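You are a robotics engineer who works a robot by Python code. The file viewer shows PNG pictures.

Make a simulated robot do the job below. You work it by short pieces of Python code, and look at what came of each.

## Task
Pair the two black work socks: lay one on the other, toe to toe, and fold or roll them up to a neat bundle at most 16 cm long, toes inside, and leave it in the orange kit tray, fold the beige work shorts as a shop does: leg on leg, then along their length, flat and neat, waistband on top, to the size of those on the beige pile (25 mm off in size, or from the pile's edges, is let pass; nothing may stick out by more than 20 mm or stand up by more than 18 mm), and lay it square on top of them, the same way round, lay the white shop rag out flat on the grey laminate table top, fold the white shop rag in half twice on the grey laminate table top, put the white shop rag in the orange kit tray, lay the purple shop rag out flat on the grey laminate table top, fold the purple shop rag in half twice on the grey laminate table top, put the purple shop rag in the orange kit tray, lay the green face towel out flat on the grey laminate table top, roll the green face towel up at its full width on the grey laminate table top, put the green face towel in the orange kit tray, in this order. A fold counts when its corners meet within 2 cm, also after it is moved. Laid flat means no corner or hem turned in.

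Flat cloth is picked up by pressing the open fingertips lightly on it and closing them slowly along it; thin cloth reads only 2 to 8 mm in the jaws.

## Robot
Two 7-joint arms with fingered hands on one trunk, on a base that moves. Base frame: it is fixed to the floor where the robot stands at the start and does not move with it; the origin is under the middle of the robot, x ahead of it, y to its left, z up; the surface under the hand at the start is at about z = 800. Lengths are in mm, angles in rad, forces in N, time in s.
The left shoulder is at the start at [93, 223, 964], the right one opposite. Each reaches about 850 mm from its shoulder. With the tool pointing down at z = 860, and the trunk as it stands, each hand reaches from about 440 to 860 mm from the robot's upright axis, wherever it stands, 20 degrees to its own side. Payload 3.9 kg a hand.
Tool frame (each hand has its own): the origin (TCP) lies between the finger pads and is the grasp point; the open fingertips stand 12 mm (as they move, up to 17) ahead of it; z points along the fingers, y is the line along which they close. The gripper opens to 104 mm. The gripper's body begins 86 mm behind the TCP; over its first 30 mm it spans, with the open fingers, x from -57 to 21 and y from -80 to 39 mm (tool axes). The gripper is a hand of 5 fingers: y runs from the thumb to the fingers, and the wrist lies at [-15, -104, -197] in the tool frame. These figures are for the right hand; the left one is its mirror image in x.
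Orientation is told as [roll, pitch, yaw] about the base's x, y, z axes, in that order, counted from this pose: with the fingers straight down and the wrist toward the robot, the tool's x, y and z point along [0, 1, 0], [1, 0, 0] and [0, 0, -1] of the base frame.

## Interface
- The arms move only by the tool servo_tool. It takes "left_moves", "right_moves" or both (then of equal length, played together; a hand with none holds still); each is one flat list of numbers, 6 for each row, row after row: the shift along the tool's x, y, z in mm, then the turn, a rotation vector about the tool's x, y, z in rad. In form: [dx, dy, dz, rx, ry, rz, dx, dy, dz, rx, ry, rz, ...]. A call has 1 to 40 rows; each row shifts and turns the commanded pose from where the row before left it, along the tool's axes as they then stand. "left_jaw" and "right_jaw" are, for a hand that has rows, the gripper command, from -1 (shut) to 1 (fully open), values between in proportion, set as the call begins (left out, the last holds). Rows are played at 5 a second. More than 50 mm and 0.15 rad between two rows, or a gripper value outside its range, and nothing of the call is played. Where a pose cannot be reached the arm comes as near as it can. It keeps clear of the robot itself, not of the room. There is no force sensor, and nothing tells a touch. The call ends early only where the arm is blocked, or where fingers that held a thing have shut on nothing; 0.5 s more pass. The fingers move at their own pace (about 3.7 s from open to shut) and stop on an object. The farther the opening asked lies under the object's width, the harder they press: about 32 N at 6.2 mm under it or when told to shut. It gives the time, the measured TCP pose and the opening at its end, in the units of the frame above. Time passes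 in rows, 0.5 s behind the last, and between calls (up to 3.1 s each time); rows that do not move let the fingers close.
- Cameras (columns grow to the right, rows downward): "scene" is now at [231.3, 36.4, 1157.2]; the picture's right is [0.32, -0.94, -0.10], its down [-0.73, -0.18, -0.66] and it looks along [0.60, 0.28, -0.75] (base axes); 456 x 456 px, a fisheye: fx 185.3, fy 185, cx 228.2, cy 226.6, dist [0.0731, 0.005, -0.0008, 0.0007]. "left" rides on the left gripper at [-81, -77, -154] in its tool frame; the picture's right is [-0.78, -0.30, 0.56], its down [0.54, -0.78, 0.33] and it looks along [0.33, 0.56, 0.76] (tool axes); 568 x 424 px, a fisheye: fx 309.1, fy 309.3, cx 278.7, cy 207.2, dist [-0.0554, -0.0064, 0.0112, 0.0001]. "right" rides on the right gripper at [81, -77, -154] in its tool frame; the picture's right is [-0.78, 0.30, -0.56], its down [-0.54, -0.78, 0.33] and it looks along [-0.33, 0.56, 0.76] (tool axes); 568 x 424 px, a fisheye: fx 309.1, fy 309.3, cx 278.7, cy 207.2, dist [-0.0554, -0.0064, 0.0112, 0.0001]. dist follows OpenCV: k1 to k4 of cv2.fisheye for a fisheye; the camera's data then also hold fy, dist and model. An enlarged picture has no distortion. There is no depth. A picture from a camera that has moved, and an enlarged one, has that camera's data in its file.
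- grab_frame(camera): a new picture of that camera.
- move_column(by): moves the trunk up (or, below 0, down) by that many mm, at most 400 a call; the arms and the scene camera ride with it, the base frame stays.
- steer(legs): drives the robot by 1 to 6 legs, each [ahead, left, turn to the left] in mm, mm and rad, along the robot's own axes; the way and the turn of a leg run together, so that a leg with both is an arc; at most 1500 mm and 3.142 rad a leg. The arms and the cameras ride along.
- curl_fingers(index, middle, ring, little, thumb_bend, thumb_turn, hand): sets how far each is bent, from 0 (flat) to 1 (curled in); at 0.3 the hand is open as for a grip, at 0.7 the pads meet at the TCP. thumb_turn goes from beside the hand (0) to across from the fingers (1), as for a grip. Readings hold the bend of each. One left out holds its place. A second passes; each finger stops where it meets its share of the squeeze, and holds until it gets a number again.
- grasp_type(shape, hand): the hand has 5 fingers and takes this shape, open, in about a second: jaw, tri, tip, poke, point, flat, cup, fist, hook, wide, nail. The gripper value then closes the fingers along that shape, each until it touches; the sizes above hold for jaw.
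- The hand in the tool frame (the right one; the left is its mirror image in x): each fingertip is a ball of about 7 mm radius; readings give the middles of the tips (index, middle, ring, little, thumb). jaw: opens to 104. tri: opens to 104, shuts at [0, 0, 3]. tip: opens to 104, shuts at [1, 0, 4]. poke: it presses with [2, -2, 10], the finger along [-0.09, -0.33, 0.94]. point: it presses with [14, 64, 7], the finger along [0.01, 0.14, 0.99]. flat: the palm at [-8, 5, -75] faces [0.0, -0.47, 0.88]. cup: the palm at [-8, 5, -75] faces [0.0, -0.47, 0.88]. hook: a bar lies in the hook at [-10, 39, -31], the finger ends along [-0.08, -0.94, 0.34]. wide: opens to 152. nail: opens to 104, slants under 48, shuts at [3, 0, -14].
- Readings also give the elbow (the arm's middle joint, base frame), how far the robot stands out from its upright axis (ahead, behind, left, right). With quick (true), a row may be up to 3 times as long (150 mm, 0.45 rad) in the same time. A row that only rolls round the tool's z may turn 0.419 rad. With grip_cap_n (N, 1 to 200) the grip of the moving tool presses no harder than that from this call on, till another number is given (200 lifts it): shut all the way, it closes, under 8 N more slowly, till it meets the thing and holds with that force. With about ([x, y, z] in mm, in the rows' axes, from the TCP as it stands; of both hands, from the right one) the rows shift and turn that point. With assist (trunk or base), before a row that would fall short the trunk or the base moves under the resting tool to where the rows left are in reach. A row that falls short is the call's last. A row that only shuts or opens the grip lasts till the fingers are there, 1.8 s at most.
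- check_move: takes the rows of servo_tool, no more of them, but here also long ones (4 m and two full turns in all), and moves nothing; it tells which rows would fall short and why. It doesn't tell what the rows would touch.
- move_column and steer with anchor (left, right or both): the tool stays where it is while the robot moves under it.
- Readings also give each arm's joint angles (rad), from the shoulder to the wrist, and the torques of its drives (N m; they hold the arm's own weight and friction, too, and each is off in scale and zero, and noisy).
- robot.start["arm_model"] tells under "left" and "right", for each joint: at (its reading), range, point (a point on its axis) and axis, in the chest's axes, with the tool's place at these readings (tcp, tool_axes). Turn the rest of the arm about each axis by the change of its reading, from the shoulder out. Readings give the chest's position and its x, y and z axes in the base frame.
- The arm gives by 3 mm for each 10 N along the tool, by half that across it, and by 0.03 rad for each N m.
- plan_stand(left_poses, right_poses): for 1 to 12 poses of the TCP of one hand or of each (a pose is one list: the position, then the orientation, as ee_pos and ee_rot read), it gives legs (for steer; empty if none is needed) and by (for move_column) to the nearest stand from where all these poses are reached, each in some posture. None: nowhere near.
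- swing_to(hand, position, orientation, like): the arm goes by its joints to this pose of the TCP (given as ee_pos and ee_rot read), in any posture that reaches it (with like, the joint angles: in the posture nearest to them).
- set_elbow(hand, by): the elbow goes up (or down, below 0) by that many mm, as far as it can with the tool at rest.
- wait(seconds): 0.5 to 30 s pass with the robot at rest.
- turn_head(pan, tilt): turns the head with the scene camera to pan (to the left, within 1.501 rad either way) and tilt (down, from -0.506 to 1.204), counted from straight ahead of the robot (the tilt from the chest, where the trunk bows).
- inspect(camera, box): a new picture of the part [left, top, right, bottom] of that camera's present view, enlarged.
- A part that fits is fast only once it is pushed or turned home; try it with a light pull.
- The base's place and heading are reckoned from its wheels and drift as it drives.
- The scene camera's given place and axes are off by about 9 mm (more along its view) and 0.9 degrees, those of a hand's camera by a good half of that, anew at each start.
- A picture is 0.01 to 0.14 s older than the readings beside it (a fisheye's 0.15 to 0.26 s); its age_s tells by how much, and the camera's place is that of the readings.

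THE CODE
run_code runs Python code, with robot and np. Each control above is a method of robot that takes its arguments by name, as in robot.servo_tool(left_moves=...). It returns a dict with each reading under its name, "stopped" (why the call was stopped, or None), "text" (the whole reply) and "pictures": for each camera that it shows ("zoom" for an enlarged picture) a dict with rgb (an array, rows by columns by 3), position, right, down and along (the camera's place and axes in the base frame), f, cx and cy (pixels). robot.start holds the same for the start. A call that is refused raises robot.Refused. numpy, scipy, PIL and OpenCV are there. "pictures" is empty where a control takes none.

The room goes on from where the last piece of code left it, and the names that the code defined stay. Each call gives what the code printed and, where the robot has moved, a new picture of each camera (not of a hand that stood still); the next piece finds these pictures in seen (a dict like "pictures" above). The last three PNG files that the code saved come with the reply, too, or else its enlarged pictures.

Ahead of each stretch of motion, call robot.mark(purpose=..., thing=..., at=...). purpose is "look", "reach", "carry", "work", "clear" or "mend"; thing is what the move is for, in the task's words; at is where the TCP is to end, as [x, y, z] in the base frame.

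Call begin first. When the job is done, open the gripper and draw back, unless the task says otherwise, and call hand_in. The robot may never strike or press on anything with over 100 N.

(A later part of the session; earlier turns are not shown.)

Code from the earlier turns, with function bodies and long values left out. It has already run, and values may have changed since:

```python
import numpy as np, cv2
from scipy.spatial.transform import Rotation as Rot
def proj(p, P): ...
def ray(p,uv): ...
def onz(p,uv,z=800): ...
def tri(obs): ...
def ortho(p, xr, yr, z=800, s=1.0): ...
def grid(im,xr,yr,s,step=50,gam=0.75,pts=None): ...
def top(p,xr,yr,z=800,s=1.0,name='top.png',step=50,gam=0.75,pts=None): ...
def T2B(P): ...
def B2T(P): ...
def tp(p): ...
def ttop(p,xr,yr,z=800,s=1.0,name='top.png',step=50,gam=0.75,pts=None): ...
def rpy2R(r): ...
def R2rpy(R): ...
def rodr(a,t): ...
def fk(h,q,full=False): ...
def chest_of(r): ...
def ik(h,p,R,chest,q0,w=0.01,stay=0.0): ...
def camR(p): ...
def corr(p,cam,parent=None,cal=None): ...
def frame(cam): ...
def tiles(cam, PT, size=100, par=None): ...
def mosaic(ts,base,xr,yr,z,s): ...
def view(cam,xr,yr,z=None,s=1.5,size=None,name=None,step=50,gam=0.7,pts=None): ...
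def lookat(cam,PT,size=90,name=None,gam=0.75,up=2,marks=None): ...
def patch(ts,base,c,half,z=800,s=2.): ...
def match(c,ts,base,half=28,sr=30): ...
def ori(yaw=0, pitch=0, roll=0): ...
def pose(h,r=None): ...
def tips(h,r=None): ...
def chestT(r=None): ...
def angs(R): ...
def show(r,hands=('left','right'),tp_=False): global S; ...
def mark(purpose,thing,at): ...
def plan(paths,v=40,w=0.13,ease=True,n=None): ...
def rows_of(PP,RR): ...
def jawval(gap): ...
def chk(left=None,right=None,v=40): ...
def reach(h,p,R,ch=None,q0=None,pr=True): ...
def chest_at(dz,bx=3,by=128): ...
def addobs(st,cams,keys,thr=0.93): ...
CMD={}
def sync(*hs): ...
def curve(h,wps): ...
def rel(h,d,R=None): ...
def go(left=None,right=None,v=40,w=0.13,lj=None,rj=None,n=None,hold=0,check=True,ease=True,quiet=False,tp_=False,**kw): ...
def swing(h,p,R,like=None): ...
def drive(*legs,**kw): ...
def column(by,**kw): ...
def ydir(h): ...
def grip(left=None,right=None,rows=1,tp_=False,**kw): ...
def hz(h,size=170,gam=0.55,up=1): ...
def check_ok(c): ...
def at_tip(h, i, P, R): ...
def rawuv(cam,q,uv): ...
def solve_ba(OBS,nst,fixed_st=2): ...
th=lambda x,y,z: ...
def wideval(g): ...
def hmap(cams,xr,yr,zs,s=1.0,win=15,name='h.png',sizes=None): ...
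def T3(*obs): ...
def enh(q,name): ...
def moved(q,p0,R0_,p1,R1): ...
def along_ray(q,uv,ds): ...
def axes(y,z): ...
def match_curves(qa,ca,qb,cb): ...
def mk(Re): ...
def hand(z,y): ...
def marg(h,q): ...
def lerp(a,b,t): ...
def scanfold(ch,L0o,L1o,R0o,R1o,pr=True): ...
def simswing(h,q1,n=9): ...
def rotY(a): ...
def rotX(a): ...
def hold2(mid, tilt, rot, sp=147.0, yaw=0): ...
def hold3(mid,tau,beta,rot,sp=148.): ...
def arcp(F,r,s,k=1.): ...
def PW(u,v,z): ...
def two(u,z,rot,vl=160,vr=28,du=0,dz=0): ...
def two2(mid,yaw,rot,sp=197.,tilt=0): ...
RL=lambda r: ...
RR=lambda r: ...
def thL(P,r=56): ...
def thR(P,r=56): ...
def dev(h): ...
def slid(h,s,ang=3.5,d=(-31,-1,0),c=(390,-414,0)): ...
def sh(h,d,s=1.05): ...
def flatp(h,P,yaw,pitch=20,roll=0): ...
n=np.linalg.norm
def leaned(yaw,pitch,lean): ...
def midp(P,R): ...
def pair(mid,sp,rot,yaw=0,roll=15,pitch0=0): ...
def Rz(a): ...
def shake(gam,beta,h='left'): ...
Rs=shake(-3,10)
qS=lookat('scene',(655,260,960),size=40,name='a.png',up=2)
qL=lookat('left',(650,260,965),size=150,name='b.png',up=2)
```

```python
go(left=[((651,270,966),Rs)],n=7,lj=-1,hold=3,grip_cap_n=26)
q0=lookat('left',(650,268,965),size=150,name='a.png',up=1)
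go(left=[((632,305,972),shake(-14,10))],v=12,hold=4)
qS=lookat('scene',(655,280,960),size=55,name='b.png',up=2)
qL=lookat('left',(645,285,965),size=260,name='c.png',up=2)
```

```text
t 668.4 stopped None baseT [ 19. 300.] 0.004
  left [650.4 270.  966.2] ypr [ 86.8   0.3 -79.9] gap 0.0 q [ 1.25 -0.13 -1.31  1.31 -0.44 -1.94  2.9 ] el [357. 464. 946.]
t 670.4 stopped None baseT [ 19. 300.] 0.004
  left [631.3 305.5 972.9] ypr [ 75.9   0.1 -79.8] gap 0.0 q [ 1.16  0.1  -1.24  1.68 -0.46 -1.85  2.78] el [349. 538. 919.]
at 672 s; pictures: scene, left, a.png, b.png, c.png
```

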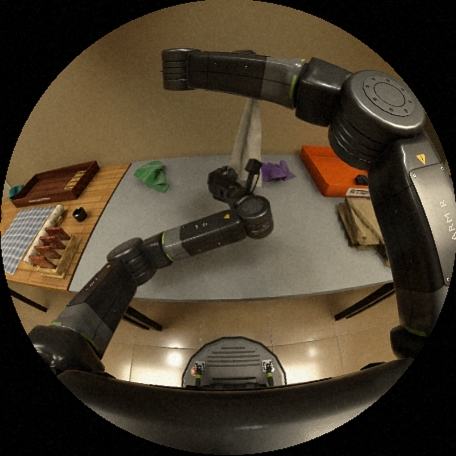

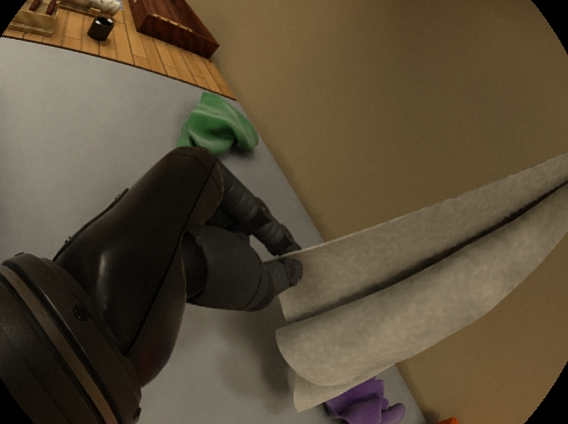

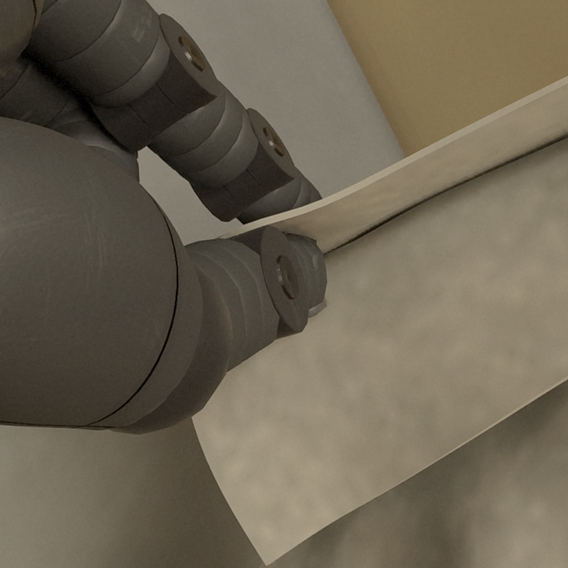

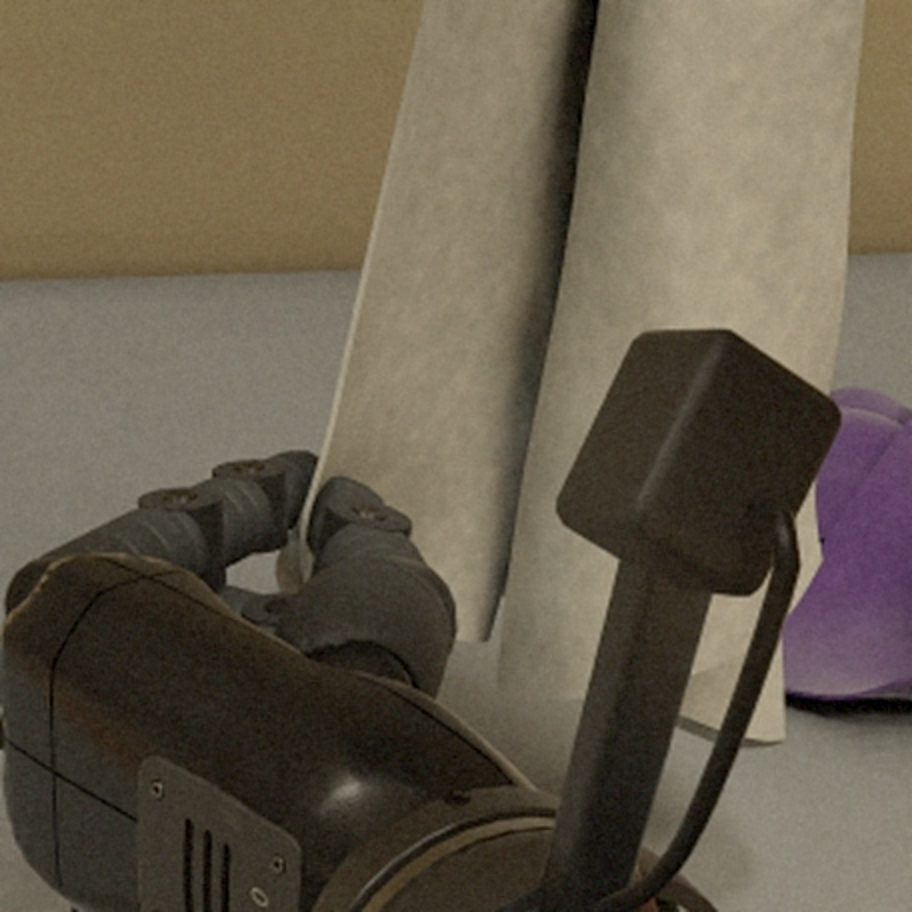

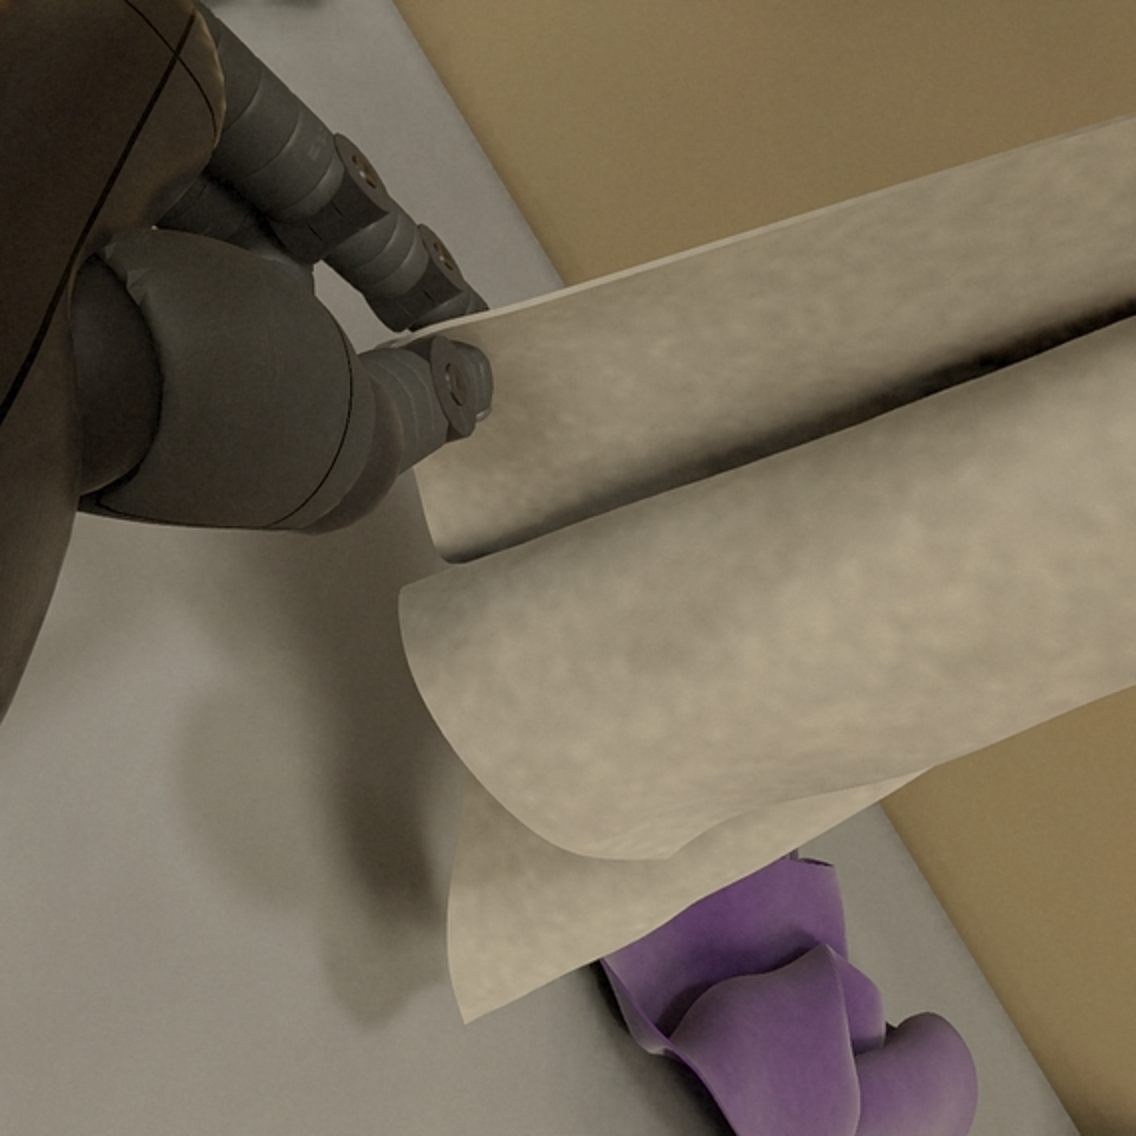

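```python
mark('work','white shop rag',(745,436,1095))
RLe=rotY(34)@ori(0,0,-15); RRe=rotY(34)@ori(0,0,15)
def slerp(Ra,Rb,s): return Rot.from_rotvec(s*Rot.from_matrix(Rb@Ra.T).as_rotvec()).as_matrix()@Ra
Ra=CMD['left'][1]; Rb=CMD['right'][1]
L=[((665,385,1010),slerp(Ra,RLe,.45)),((710,425,1060),slerp(Ra,RLe,.8)),((745,436,1095),RLe)]
R_=[((705,222,1170),slerp(Rb,RRe,.45)),((728,206,1125),slerp(Rb,RRe,.8)),((745,203,1095),RRe)]
print([round(n(np.array(a[0])-np.array(b[0]))) for a,b in zip(L,R_)])
go(left=L,right=R_,v=22,hold=6)
qS=lookat('scene',(745,320,960),size=110,name='a.png',up=2)
qL=lookat('left',(745,320,960),size=400,name='b.png',up=1)
```

```text
[232, 229, 233]
t 676.6 stopped None baseT [ 19. 301.] 0.004
  left [ 744.9  436.  1095.4] ypr [ -0.2  34.  -14.7] gap 0.0 q [ 1.8   0.63 -1.36  1.44  0.79 -0.83  1.06] el [ 338.  701. 1112.]
  right [ 744.8  203.  1095. ] ypr [ 0.1 34.  15. ] gap 0.0 q [ 1.89  0.56 -1.52  1.43  0.77 -0.81  1.21] el [ 346.  -80. 1138.]
at 677 s; pictures: scene, right, left, a.png, b.png
```

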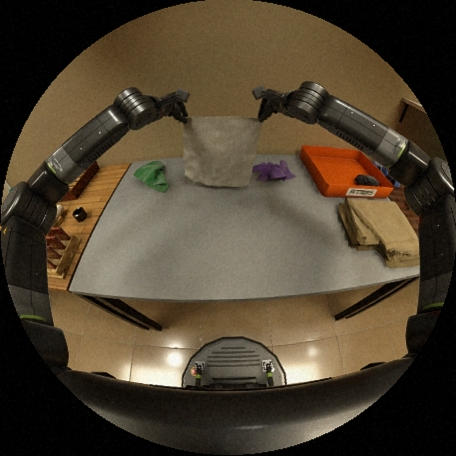

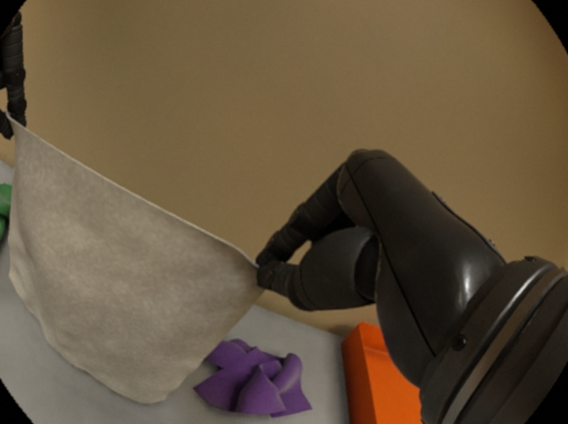

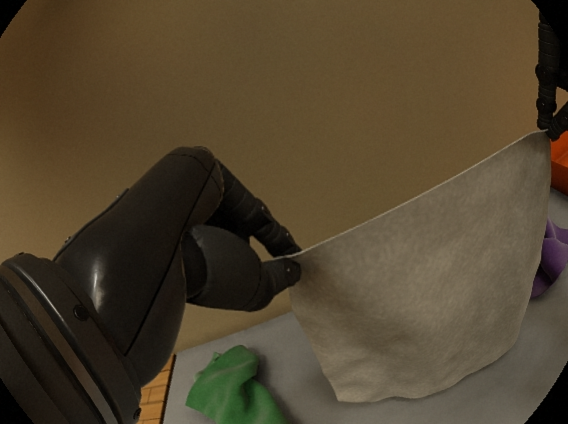

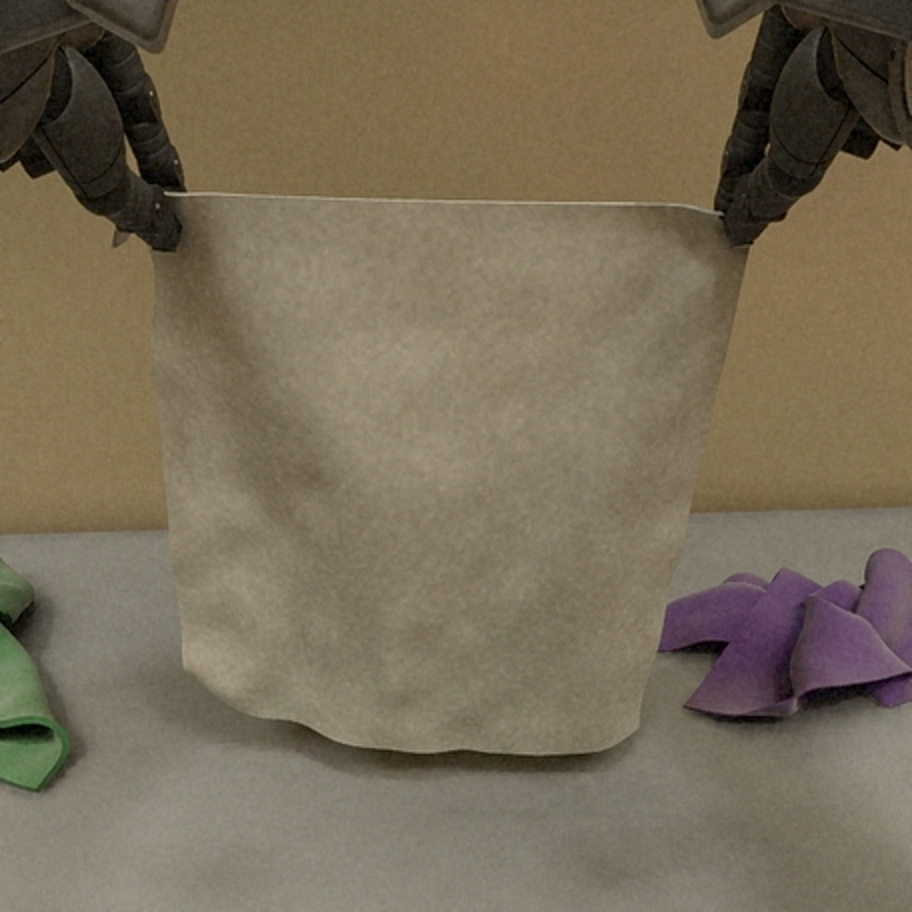

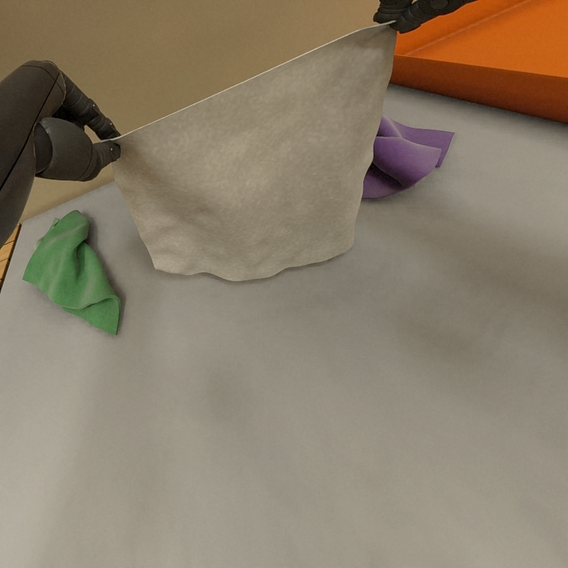

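```python
mark('carry','white shop rag',(420,436,820))
path=[(715,1068),(670,1040),(610,985),(545,915),(490,858),(450,830),(420,821)]
W=[pair((x,320,z),233,34) for x,z in path]
go(left=[w[0] for w in W],right=[w[1] for w in W],v=32,hold=3)
v1=view('scene',(360,780),(110,530),z=802,s=2,name='a.png')
qL=lookat('left',(520,340,802),size=400,name='b.png',up=1)
qR=lookat('right',(520,300,802),size=400,name='c.png',up=1)
```

```text
CHECK: left hand would fall short: row 15 (row 15: joint 4 at its end (1 is at the shoulder); short by 4.0 mm and 0.0 rad; the last pose is in reach with the trunk moved by 50.0 mm; with assist the robot looks for a place from which the rows are in reach)
left fingertips at the last pose, as now bent (base frame): [[251.0, 553.0, 821.0], [207.0, 565.0, 865.0], [198.0, 581.0, 866.0], [192.0, 592.0, 867.0], [242.0, 557.0, 816.0]]
right fingertips at the last pose, as now bent (base frame): [[326.0, 338.0, 820.0], [303.0, 303.0, 864.0], [307.0, 285.0, 865.0], [309.0, 272.0, 866.0], [323.0, 332.0, 813.0]]
Traceback (most recent call last):
  File "code229", line 4, in <module>
    go(left=[w[0] for w in W],right=[w[1] for w in W],v=32,hold=3)
    ~~^^^^^^^^^^^^^^^^^^^^^^^^^^^^^^^^^^^^^^^^^^^^^^^^^^^^^^^^^^^^
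RuntimeError: not reachable
at 677 s; pictures: scene
```

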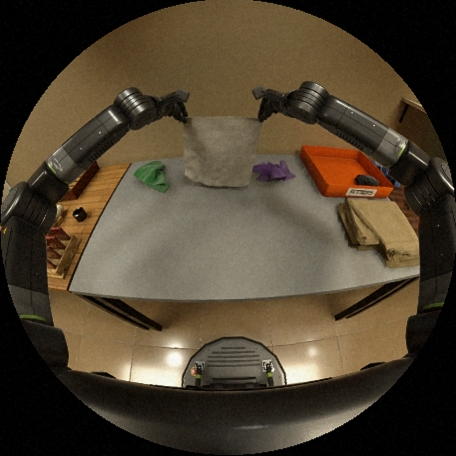

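```python
mark('carry','white shop rag',(450,436,820))
path=[(715,1068),(675,1038),(625,982),(570,915),(520,858),(480,830),(450,821)]
W=[pair((x,320,z),233,34) for x,z in path]
go(left=[w[0] for w in W],right=[w[1] for w in W],v=32,hold=3)
v1=view('scene',(380,800),(110,530),z=802,s=2,name='a.png')
qL=lookat('left',(540,340,802),size=400,name='b.png',up=1)
qR=lookat('right',(540,300,802),size=400,name='c.png',up=1)
```

```text
t 681.2 stopped None baseT [ 19. 300.] 0.004
  left [450.1 437.5 821.1] ypr [ -0.2  34.1 -14.6] gap 0.0 q [ 0.98  1.04 -1.55  2.44 -0.4  -1.2   1.78] el [202. 797. 961.]
  right [450.2 204.  820.9] ypr [ 0.1 34.  15. ] gap 0.0 q [ 1.21  0.87 -1.79  2.42 -0.38 -1.38  1.88] el [ 261. -161.  970.]
at 684 s; pictures: scene, right, left, a.png, b.png, c.png
```

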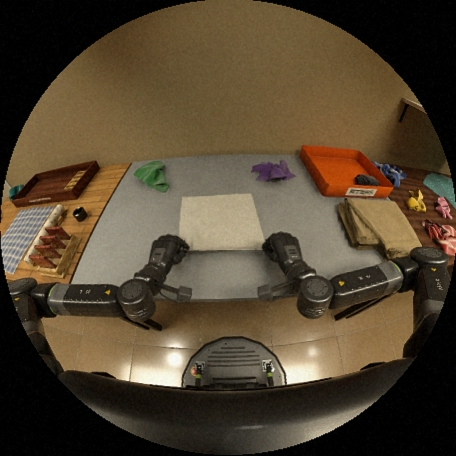

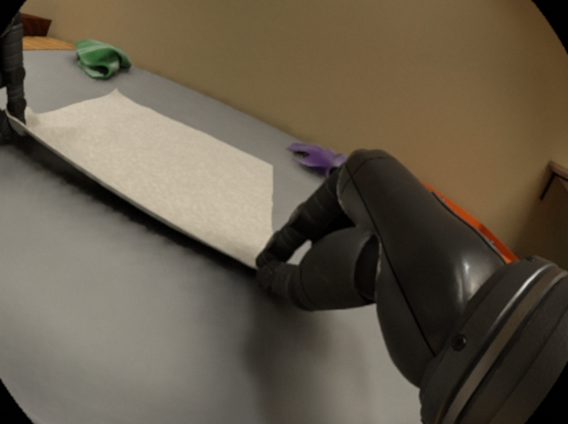

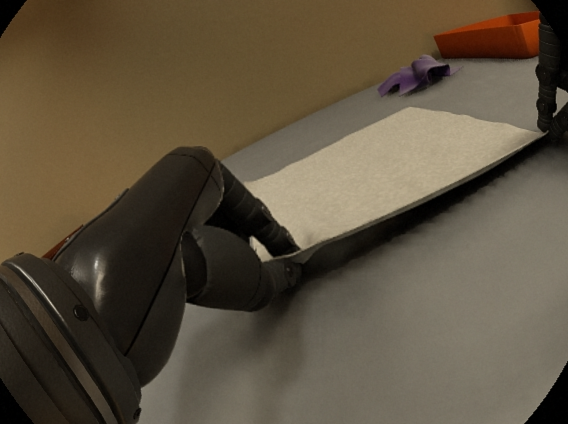

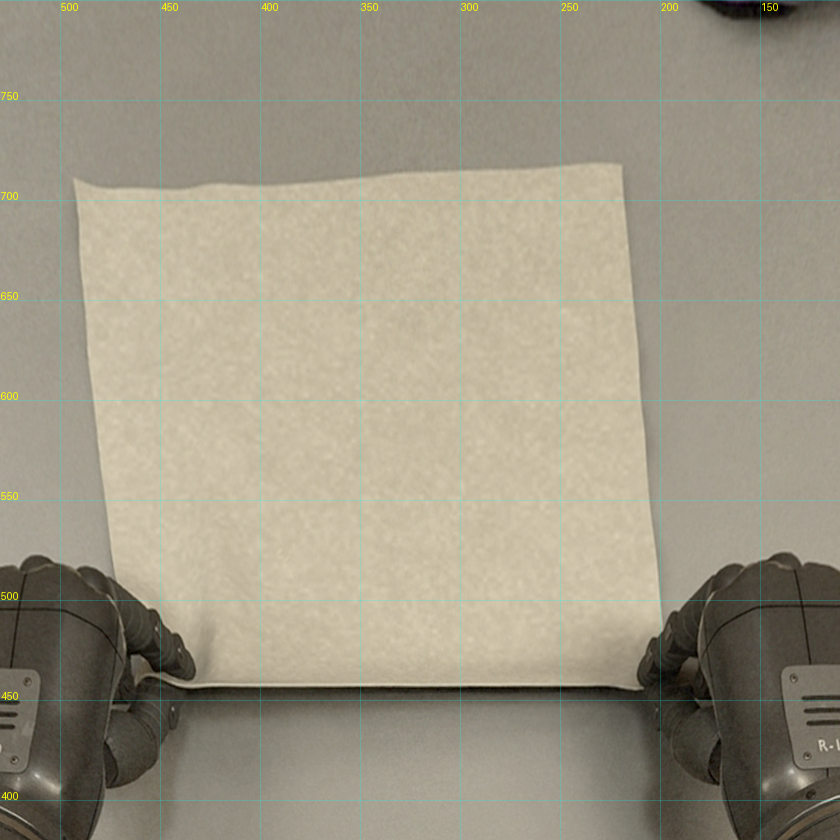

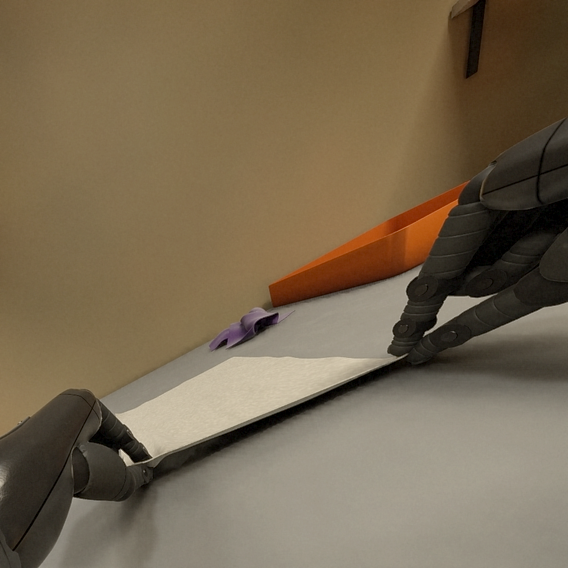

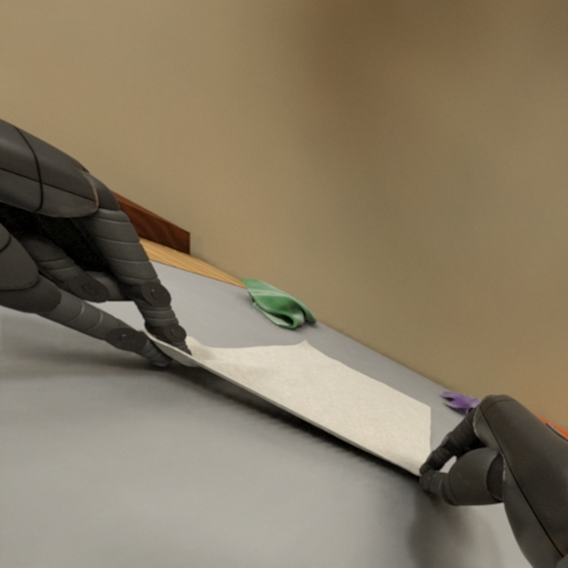

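```python
mark('clear','white shop rag',(450,450,900))
W=[pair((448,320,823),234,32)]
go(left=[w[0] for w in W],right=[w[1] for w in W],n=4,lj=jawval(26),rj=jawval(26))
W=[pair((436,320,827),244,28),pair((445,322,862),262,20),pair((540,335,900),275,10),pair((650,350,890),270,4)]
print(chk(left=[w[0] for w in W],right=[w[1] for w in W])['text'][:150])
go(left=[w[0] for w in W],right=[w[1] for w in W],v=26,hold=3)
v1=view('scene',(380,800),(110,530),z=802,s=2,name='a.png')
v2=view('left',(380,800),(110,530),z=802,s=2,name='b.png')
v3=view('right',(380,800),(110,530),z=802,s=2,name='c.png')
```

```text
t 685.3 stopped None baseT [ 19. 300.] 0.004
  left [448.1 437.6 823.3] ypr [ -0.2  32.  -14.7] gap 28.9 q [ 1.    1.05 -1.53  2.46 -0.32 -1.2   1.76] el [203. 798. 965.]
  right [448.4 202.9 823.4] ypr [ 0.1 32.1 15. ] gap 28.8 q [ 1.22  0.88 -1.77  2.44 -0.31 -1.38  1.86] el [ 261. -162.  974.]
left hand would fall short: row 2 (row 2: joint 4 at its end (1 is at the shoulder); short by 20.0 mm and 0.07 rad; another posture of the arm reaches
CHECK: left hand would fall short: row 2 (row 2: joint 4 at its end (1 is at the shoulder); short by 16.0 mm and 0.07 rad; another posture of the arm reaches the last pose; with assist the robot looks for a place from which the rows are in reach)
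left fingertips at the last pose, as now bent (base frame): [[465.0, 683.0, 888.0], [431.0, 695.0, 933.0], [423.0, 711.0, 938.0], [416.0, 723.0, 940.0], [425.0, 670.0, 886.0]]
right fingertips at the last pose, as now bent (base frame): [[556.0, 433.0, 888.0], [538.0, 404.0, 933.0], [542.0, 385.0, 937.0], [544.0, 372.0, 940.0], [517.0, 418.0, 886.0]]
Traceback (most recent call last):
  File "code231", line 6, in <module>
    go(left=[w[0] for w in W],right=[w[1] for w in W],v=26,hold=3)
    ~~^^^^^^^^^^^^^^^^^^^^^^^^^^^^^^^^^^^^^^^^^^^^^^^^^^^^^^^^^^^^
RuntimeError: not reachable
at 685 s; pictures: scene, right, left
```

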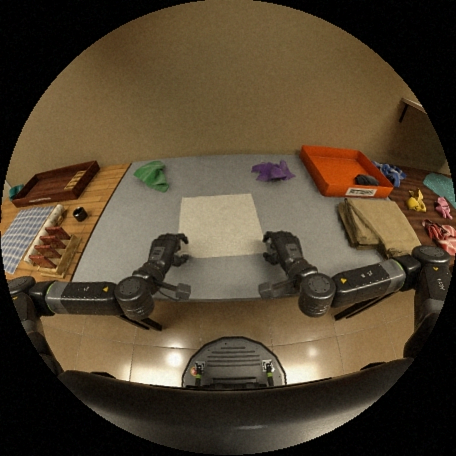

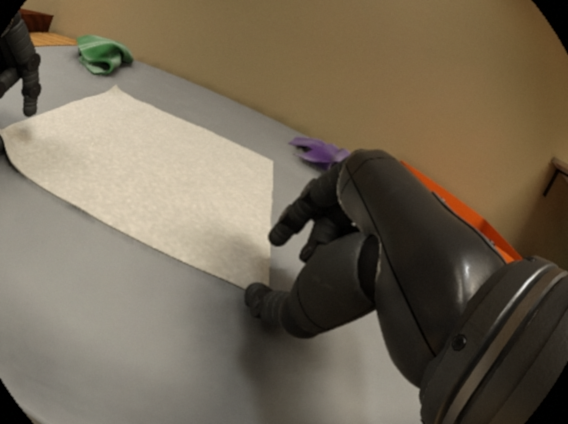

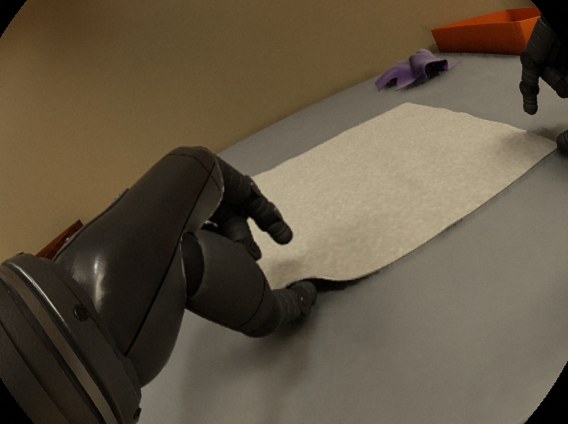

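```python
drive([-45,10,0]); sync()
W=[pair((420,333,865),250,24),pair((520,338,905),275,10),pair((640,350,895),270,4)]
go(left=[w[0] for w in W],right=[w[1] for w in W],v=32,hold=3)
v1=view('scene',(380,800),(110,530),z=802,s=2,name='a.png')
v2=view('left',(380,800),(110,530),z=802,s=2,name='b.png')
v3=view('right',(380,800),(110,530),z=802,s=2,name='c.png')
```

```text
t 686.9 stopped None baseT [-28. 310.] 0.001
  left [401.8 446.9 822.8] ypr [ -0.2  32.  -14.7] gap 28.6 q [ 1.    1.05 -1.53  2.46 -0.33 -1.2   1.76] el [157. 807. 965.]
  right [402.4 212.2 822.8] ypr [ 0.1 32.1 15. ] gap 27.4 q [ 1.22  0.88 -1.77  2.44 -0.31 -1.38  1.86] el [ 216. -153.  974.]
t 690.1 stopped None baseT [-28. 310.] 0.001
  left [640.3 485.1 894.9] ypr [ -0.2   4.2 -15.1] gap 28.6 q [ 1.55  0.7  -1.36  1.43  1.12 -0.98  0.86] el [ 277.  730. 1047.]
  right [640.2 215.  894.8] ypr [ 0.2  4.3 14.9] gap 27.4 q [ 1.66  0.55 -1.53  1.42  1.07 -0.96  1.09] el [ 308.  -67. 1071.]
at 690 s; pictures: scene, right, left, a.png, b.png, c.png
```

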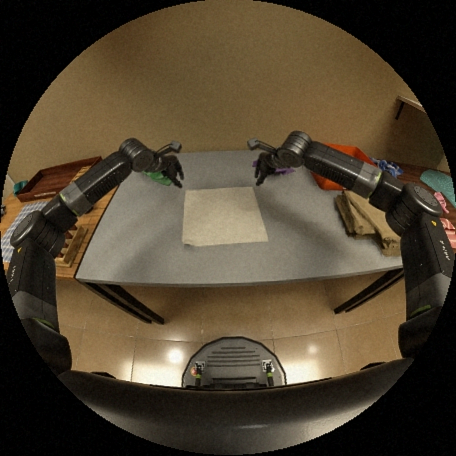

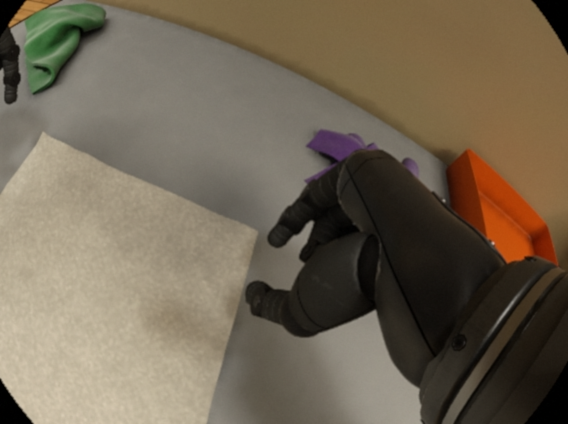

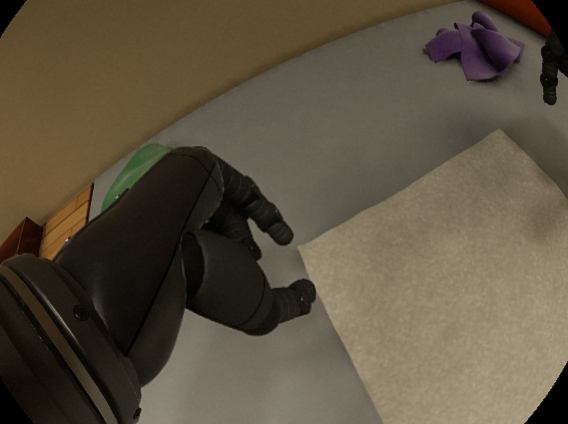

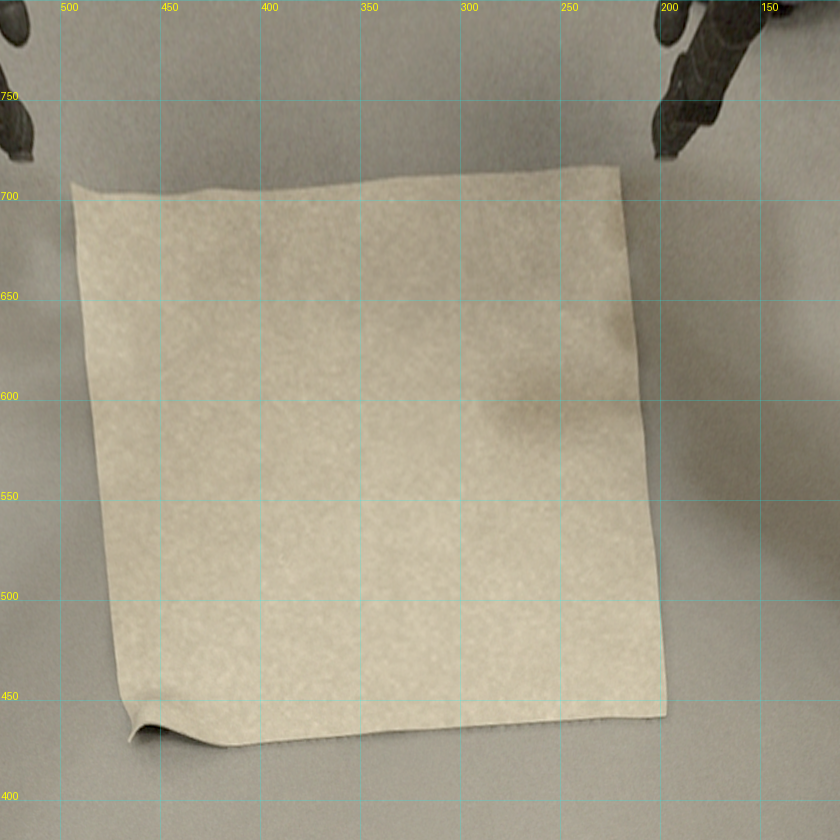

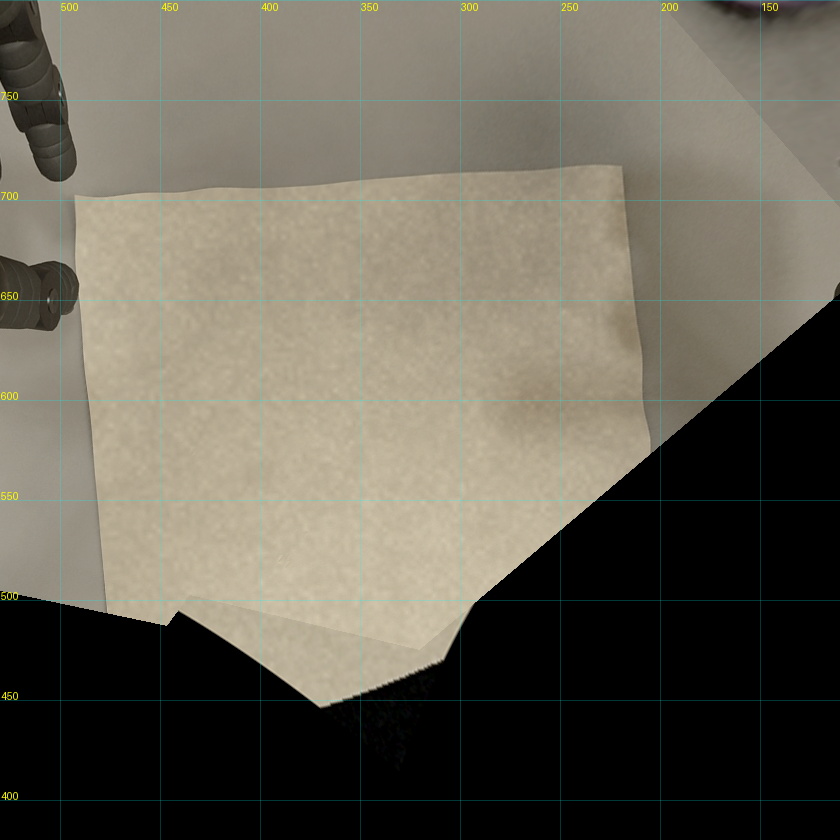

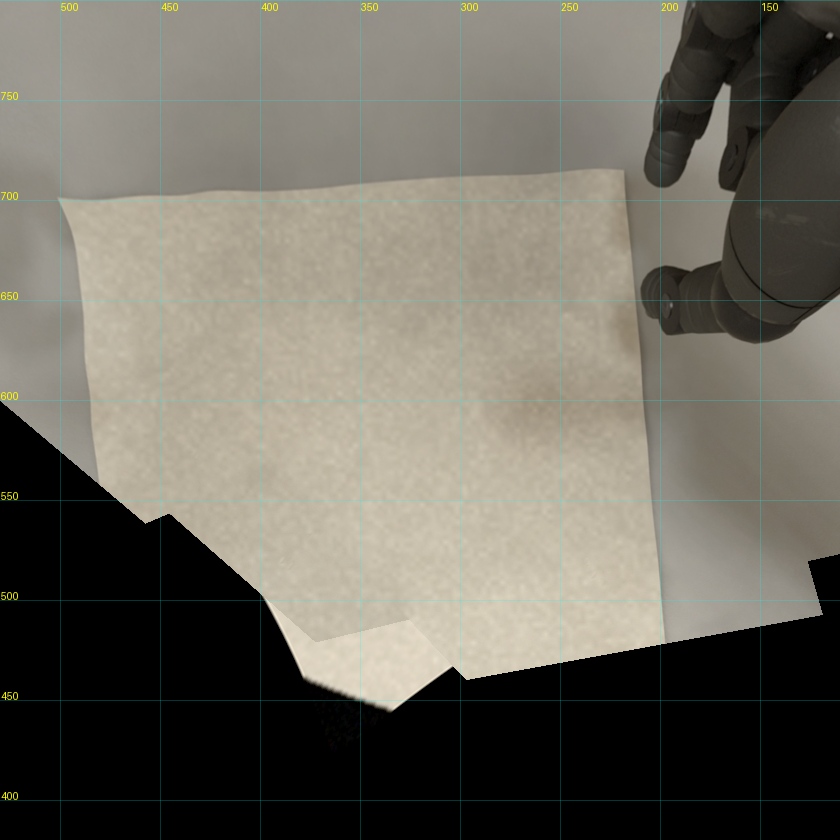

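```python
qS=lookat('scene',(435,455,805),size=24,name='a.png',up=2)
print(qS['position'])
```

```text
[ 110.55  318.96 1274.46]
at 690 s; pictures: a.png
```

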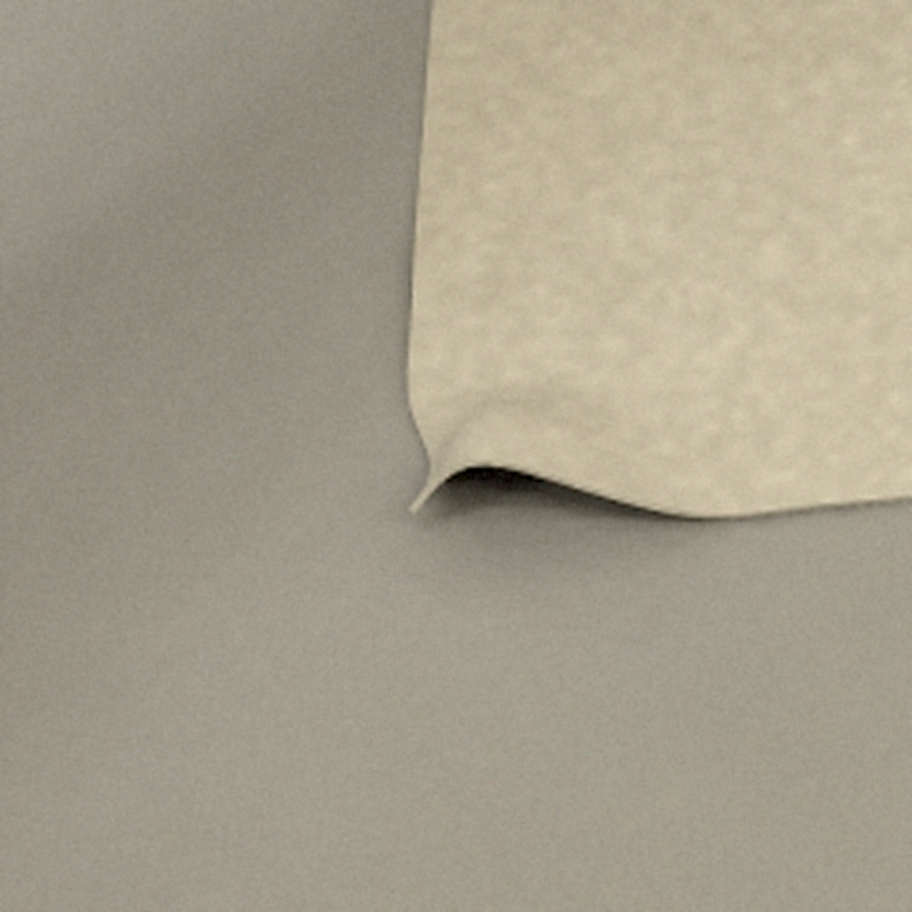

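```python
Rp=ori(-10,-6,-12)
mark('work','white shop rag',tuple(at_tip('left',0,(431,455,808),Rp)[0]))
go(left=[((500,475,890),ori(-4,0,-14)),at_tip('left',0,(428,462,850),Rp),at_tip('left',0,(427,461,828),Rp)],v=34)
go(left=[at_tip('left',0,(431,455,807.5),Rp)],v=8,hold=2)
qL=lookat('left',(432,452,805),size=120,name='b.png',up=1)
go(left=[at_tip('left',0,(440,458,850),Rp),((520,480,890),ori(0,0,-15))],v=30,hold=2)
qS=lookat('scene',(435,455,805),size=24,name='a.png',up=2)
v1=view('scene',(380,800),(110,530),z=802,s=2,name='c.png')
```

```text
t 692.4 stopped None baseT [-28. 310.] 0.001
  left [407.  466.3 833.3] ypr [-10.   -6.  -12.1] gap 28.6 q [ 1.44  1.04 -1.44  2.22  1.02 -1.14  1.16] el [ 194.  806. 1036.]
t 694.1 stopped None baseT [-28. 310.] 0.001
  left [411.9 459.7 814.5] ypr [-10.   -5.8 -12.2] gap 24.8 q [ 1.4   1.01 -1.46  2.19  0.96 -1.11  1.18] el [ 201.  800. 1026.]
t 695.9 stopped None baseT [-28. 310.] 0.001
  left [520.4 480.1 890.4] ypr [ -0.2  -0.1 -15.2] gap 24.8 q [ 1.52  0.92 -1.35  1.91  1.07 -1.13  1.13] el [ 228.  783. 1047.]
at 696 s; pictures: scene, left, b.png, a.png, c.png
```

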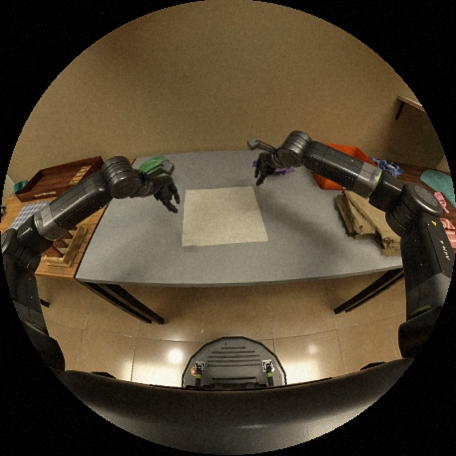

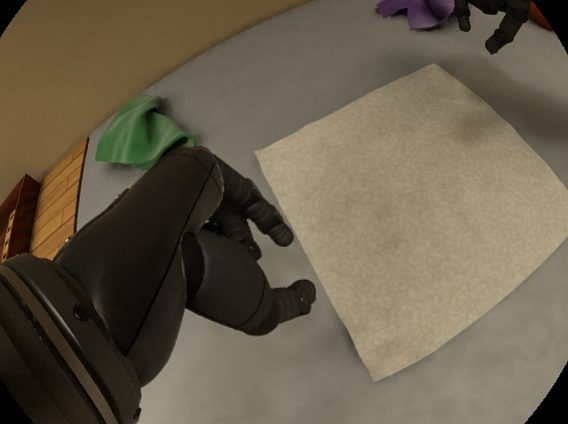

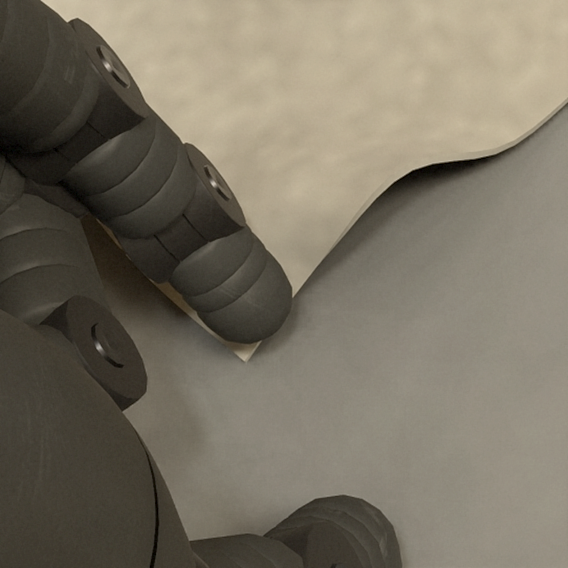

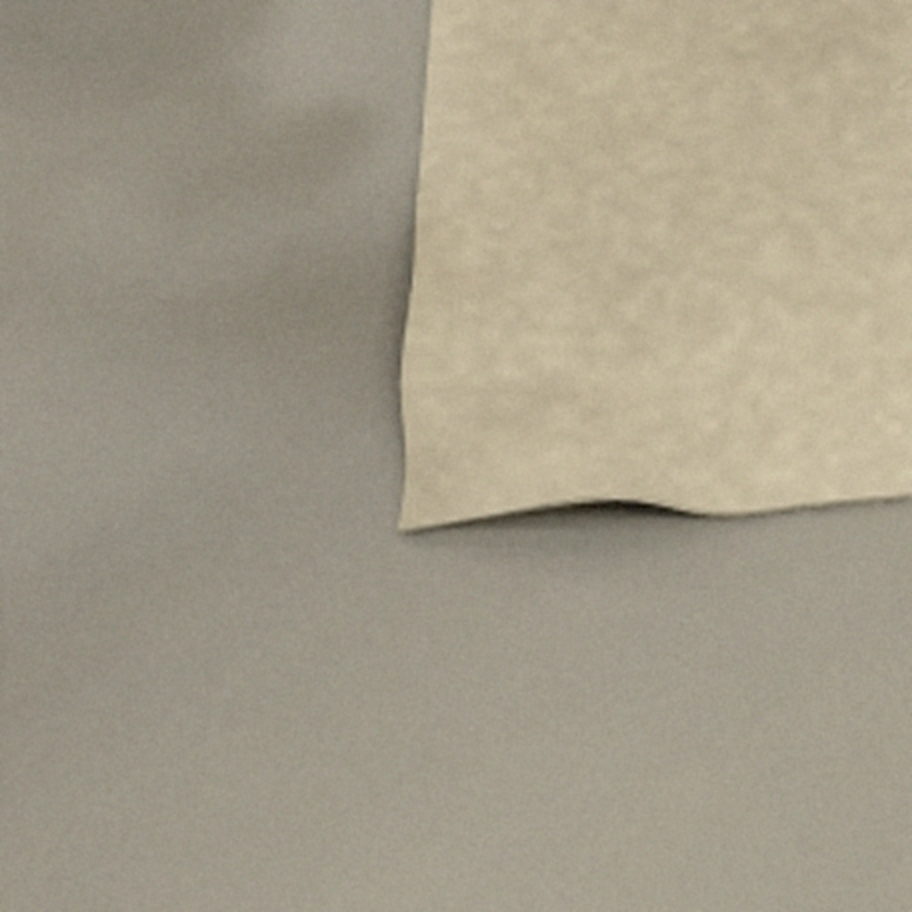

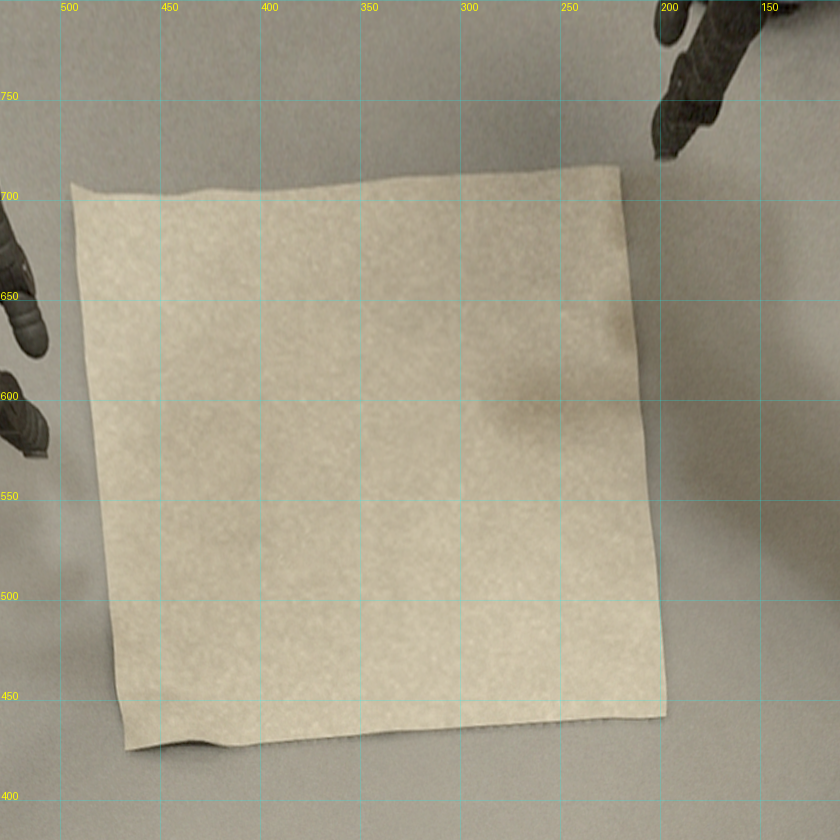

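```python
cA,cB,cC,cD=[np.array(p,float) for p in ((425,468),(442,197),(716,219),(700,492))]
u=((cC-cB)+(cD-cA)); u/=n(u); v=np.array([-u[1],u[0]]); yw=np.degrees(np.arctan2(u[1],u[0])); print(yw)
sL=cD-11*u-14*v; sR=cC-11*u+14*v
def HL(rot,yaw=None,roll=15): return Rz(yw if yaw is None else yaw)@rotY(rot)@ori(0,0,-roll)
def HR(rot,yaw=None,roll=15): return Rz(yw if yaw is None else yaw)@rotY(rot)@ori(0,0,roll)
P3=lambda p,z: np.array([p[0],p[1],z],float)
mark('reach','white shop rag',tuple(P3(sL,811)))
L=[midp(P3(sL-25*u,865),HL(0)),midp(P3(sL,826),HL(0)),midp(P3(sL,807.3),HL(0))]
R_=[midp(P3(sR-25*u,865),HR(0)),midp(P3(sR,826),HR(0)),midp(P3(sR,807.3),HR(0))]
go(left=L,right=R_,v=30,lj=jawval(24),rj=jawval(24),hold=1)
for h in ('left','right'): print(dev(h)[0],np.round(tips(h)[[0,4]],1))
mark('work','white shop rag',tuple(P3(sL-12*u,850)))
grip(left=-1,right=-1,rows=4,grip_cap_n=8)
go(left=[midp(P3(sL-10*u,842),HL(4))],right=[midp(P3(sR-10*u,842),HR(4))],v=14,hold=2)
qL=lookat('left',P3(sL,830),size=150,name='a.png',up=1)
qR=lookat('right',P3(sR,830),size=150,name='b.png',up=1)
qS=lookat('scene',(600,345,815),size=100,name='c.png',up=2)
```

```text
4.789551749035239
t 698.3 stopped None baseT [-28. 310.] 0.001
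  left [690.7 477.6 812.4] ypr [  4.7  -0.  -14.9] gap 23.4 q [ 1.47  0.49 -1.39  1.03  1.12 -0.87  0.79] el [ 309.  670. 1017.]
  right [704.3 231.4 813. ] ypr [ 4.7 -0.  15. ] gap 23.2 q [ 1.52  0.27 -1.47  0.81  1.3  -0.81  0.59] el [ 335.   20. 1028.]
[ 0.6 -0.5  1.7] [[709.8 477.2 808.7]
 [671.5 474.2 810.2]]
[0.4 0.2 2.3] [[723.2 233.7 808.9]
 [684.2 230.3 809.5]]
t 700.9 stopped None baseT [-28. 310.] 0.001
  left [691.  477.  813.3] ypr [  4.6  -0.  -15.1] gap 0.0 q [ 1.47  0.49 -1.39  1.03  1.13 -0.87  0.79] el [ 309.  670. 1017.]
  right [704.7 231.5 813.2] ypr [ 4.7  0.1 15. ] gap 0.0 q [ 1.53  0.27 -1.47  0.81  1.3  -0.81  0.59] el [ 335.   20. 1028.]
t 702.4 stopped None baseT [-28. 310.] 0.001
  left [680.6 477.4 845.2] ypr [  4.7   3.9 -15.1] gap 0.0 q [ 1.5   0.57 -1.38  1.22  1.03 -0.9   0.91] el [ 299.  695. 1025.]
  right [694.1 229.7 845.5] ypr [ 4.7  3.8 15. ] gap 0.0 q [ 1.59  0.38 -1.53  1.03  1.22 -0.8   0.77] el [ 329.  -14. 1045.]
at 703 s; pictures: scene, right, left, a.png, b.png, c.png
```

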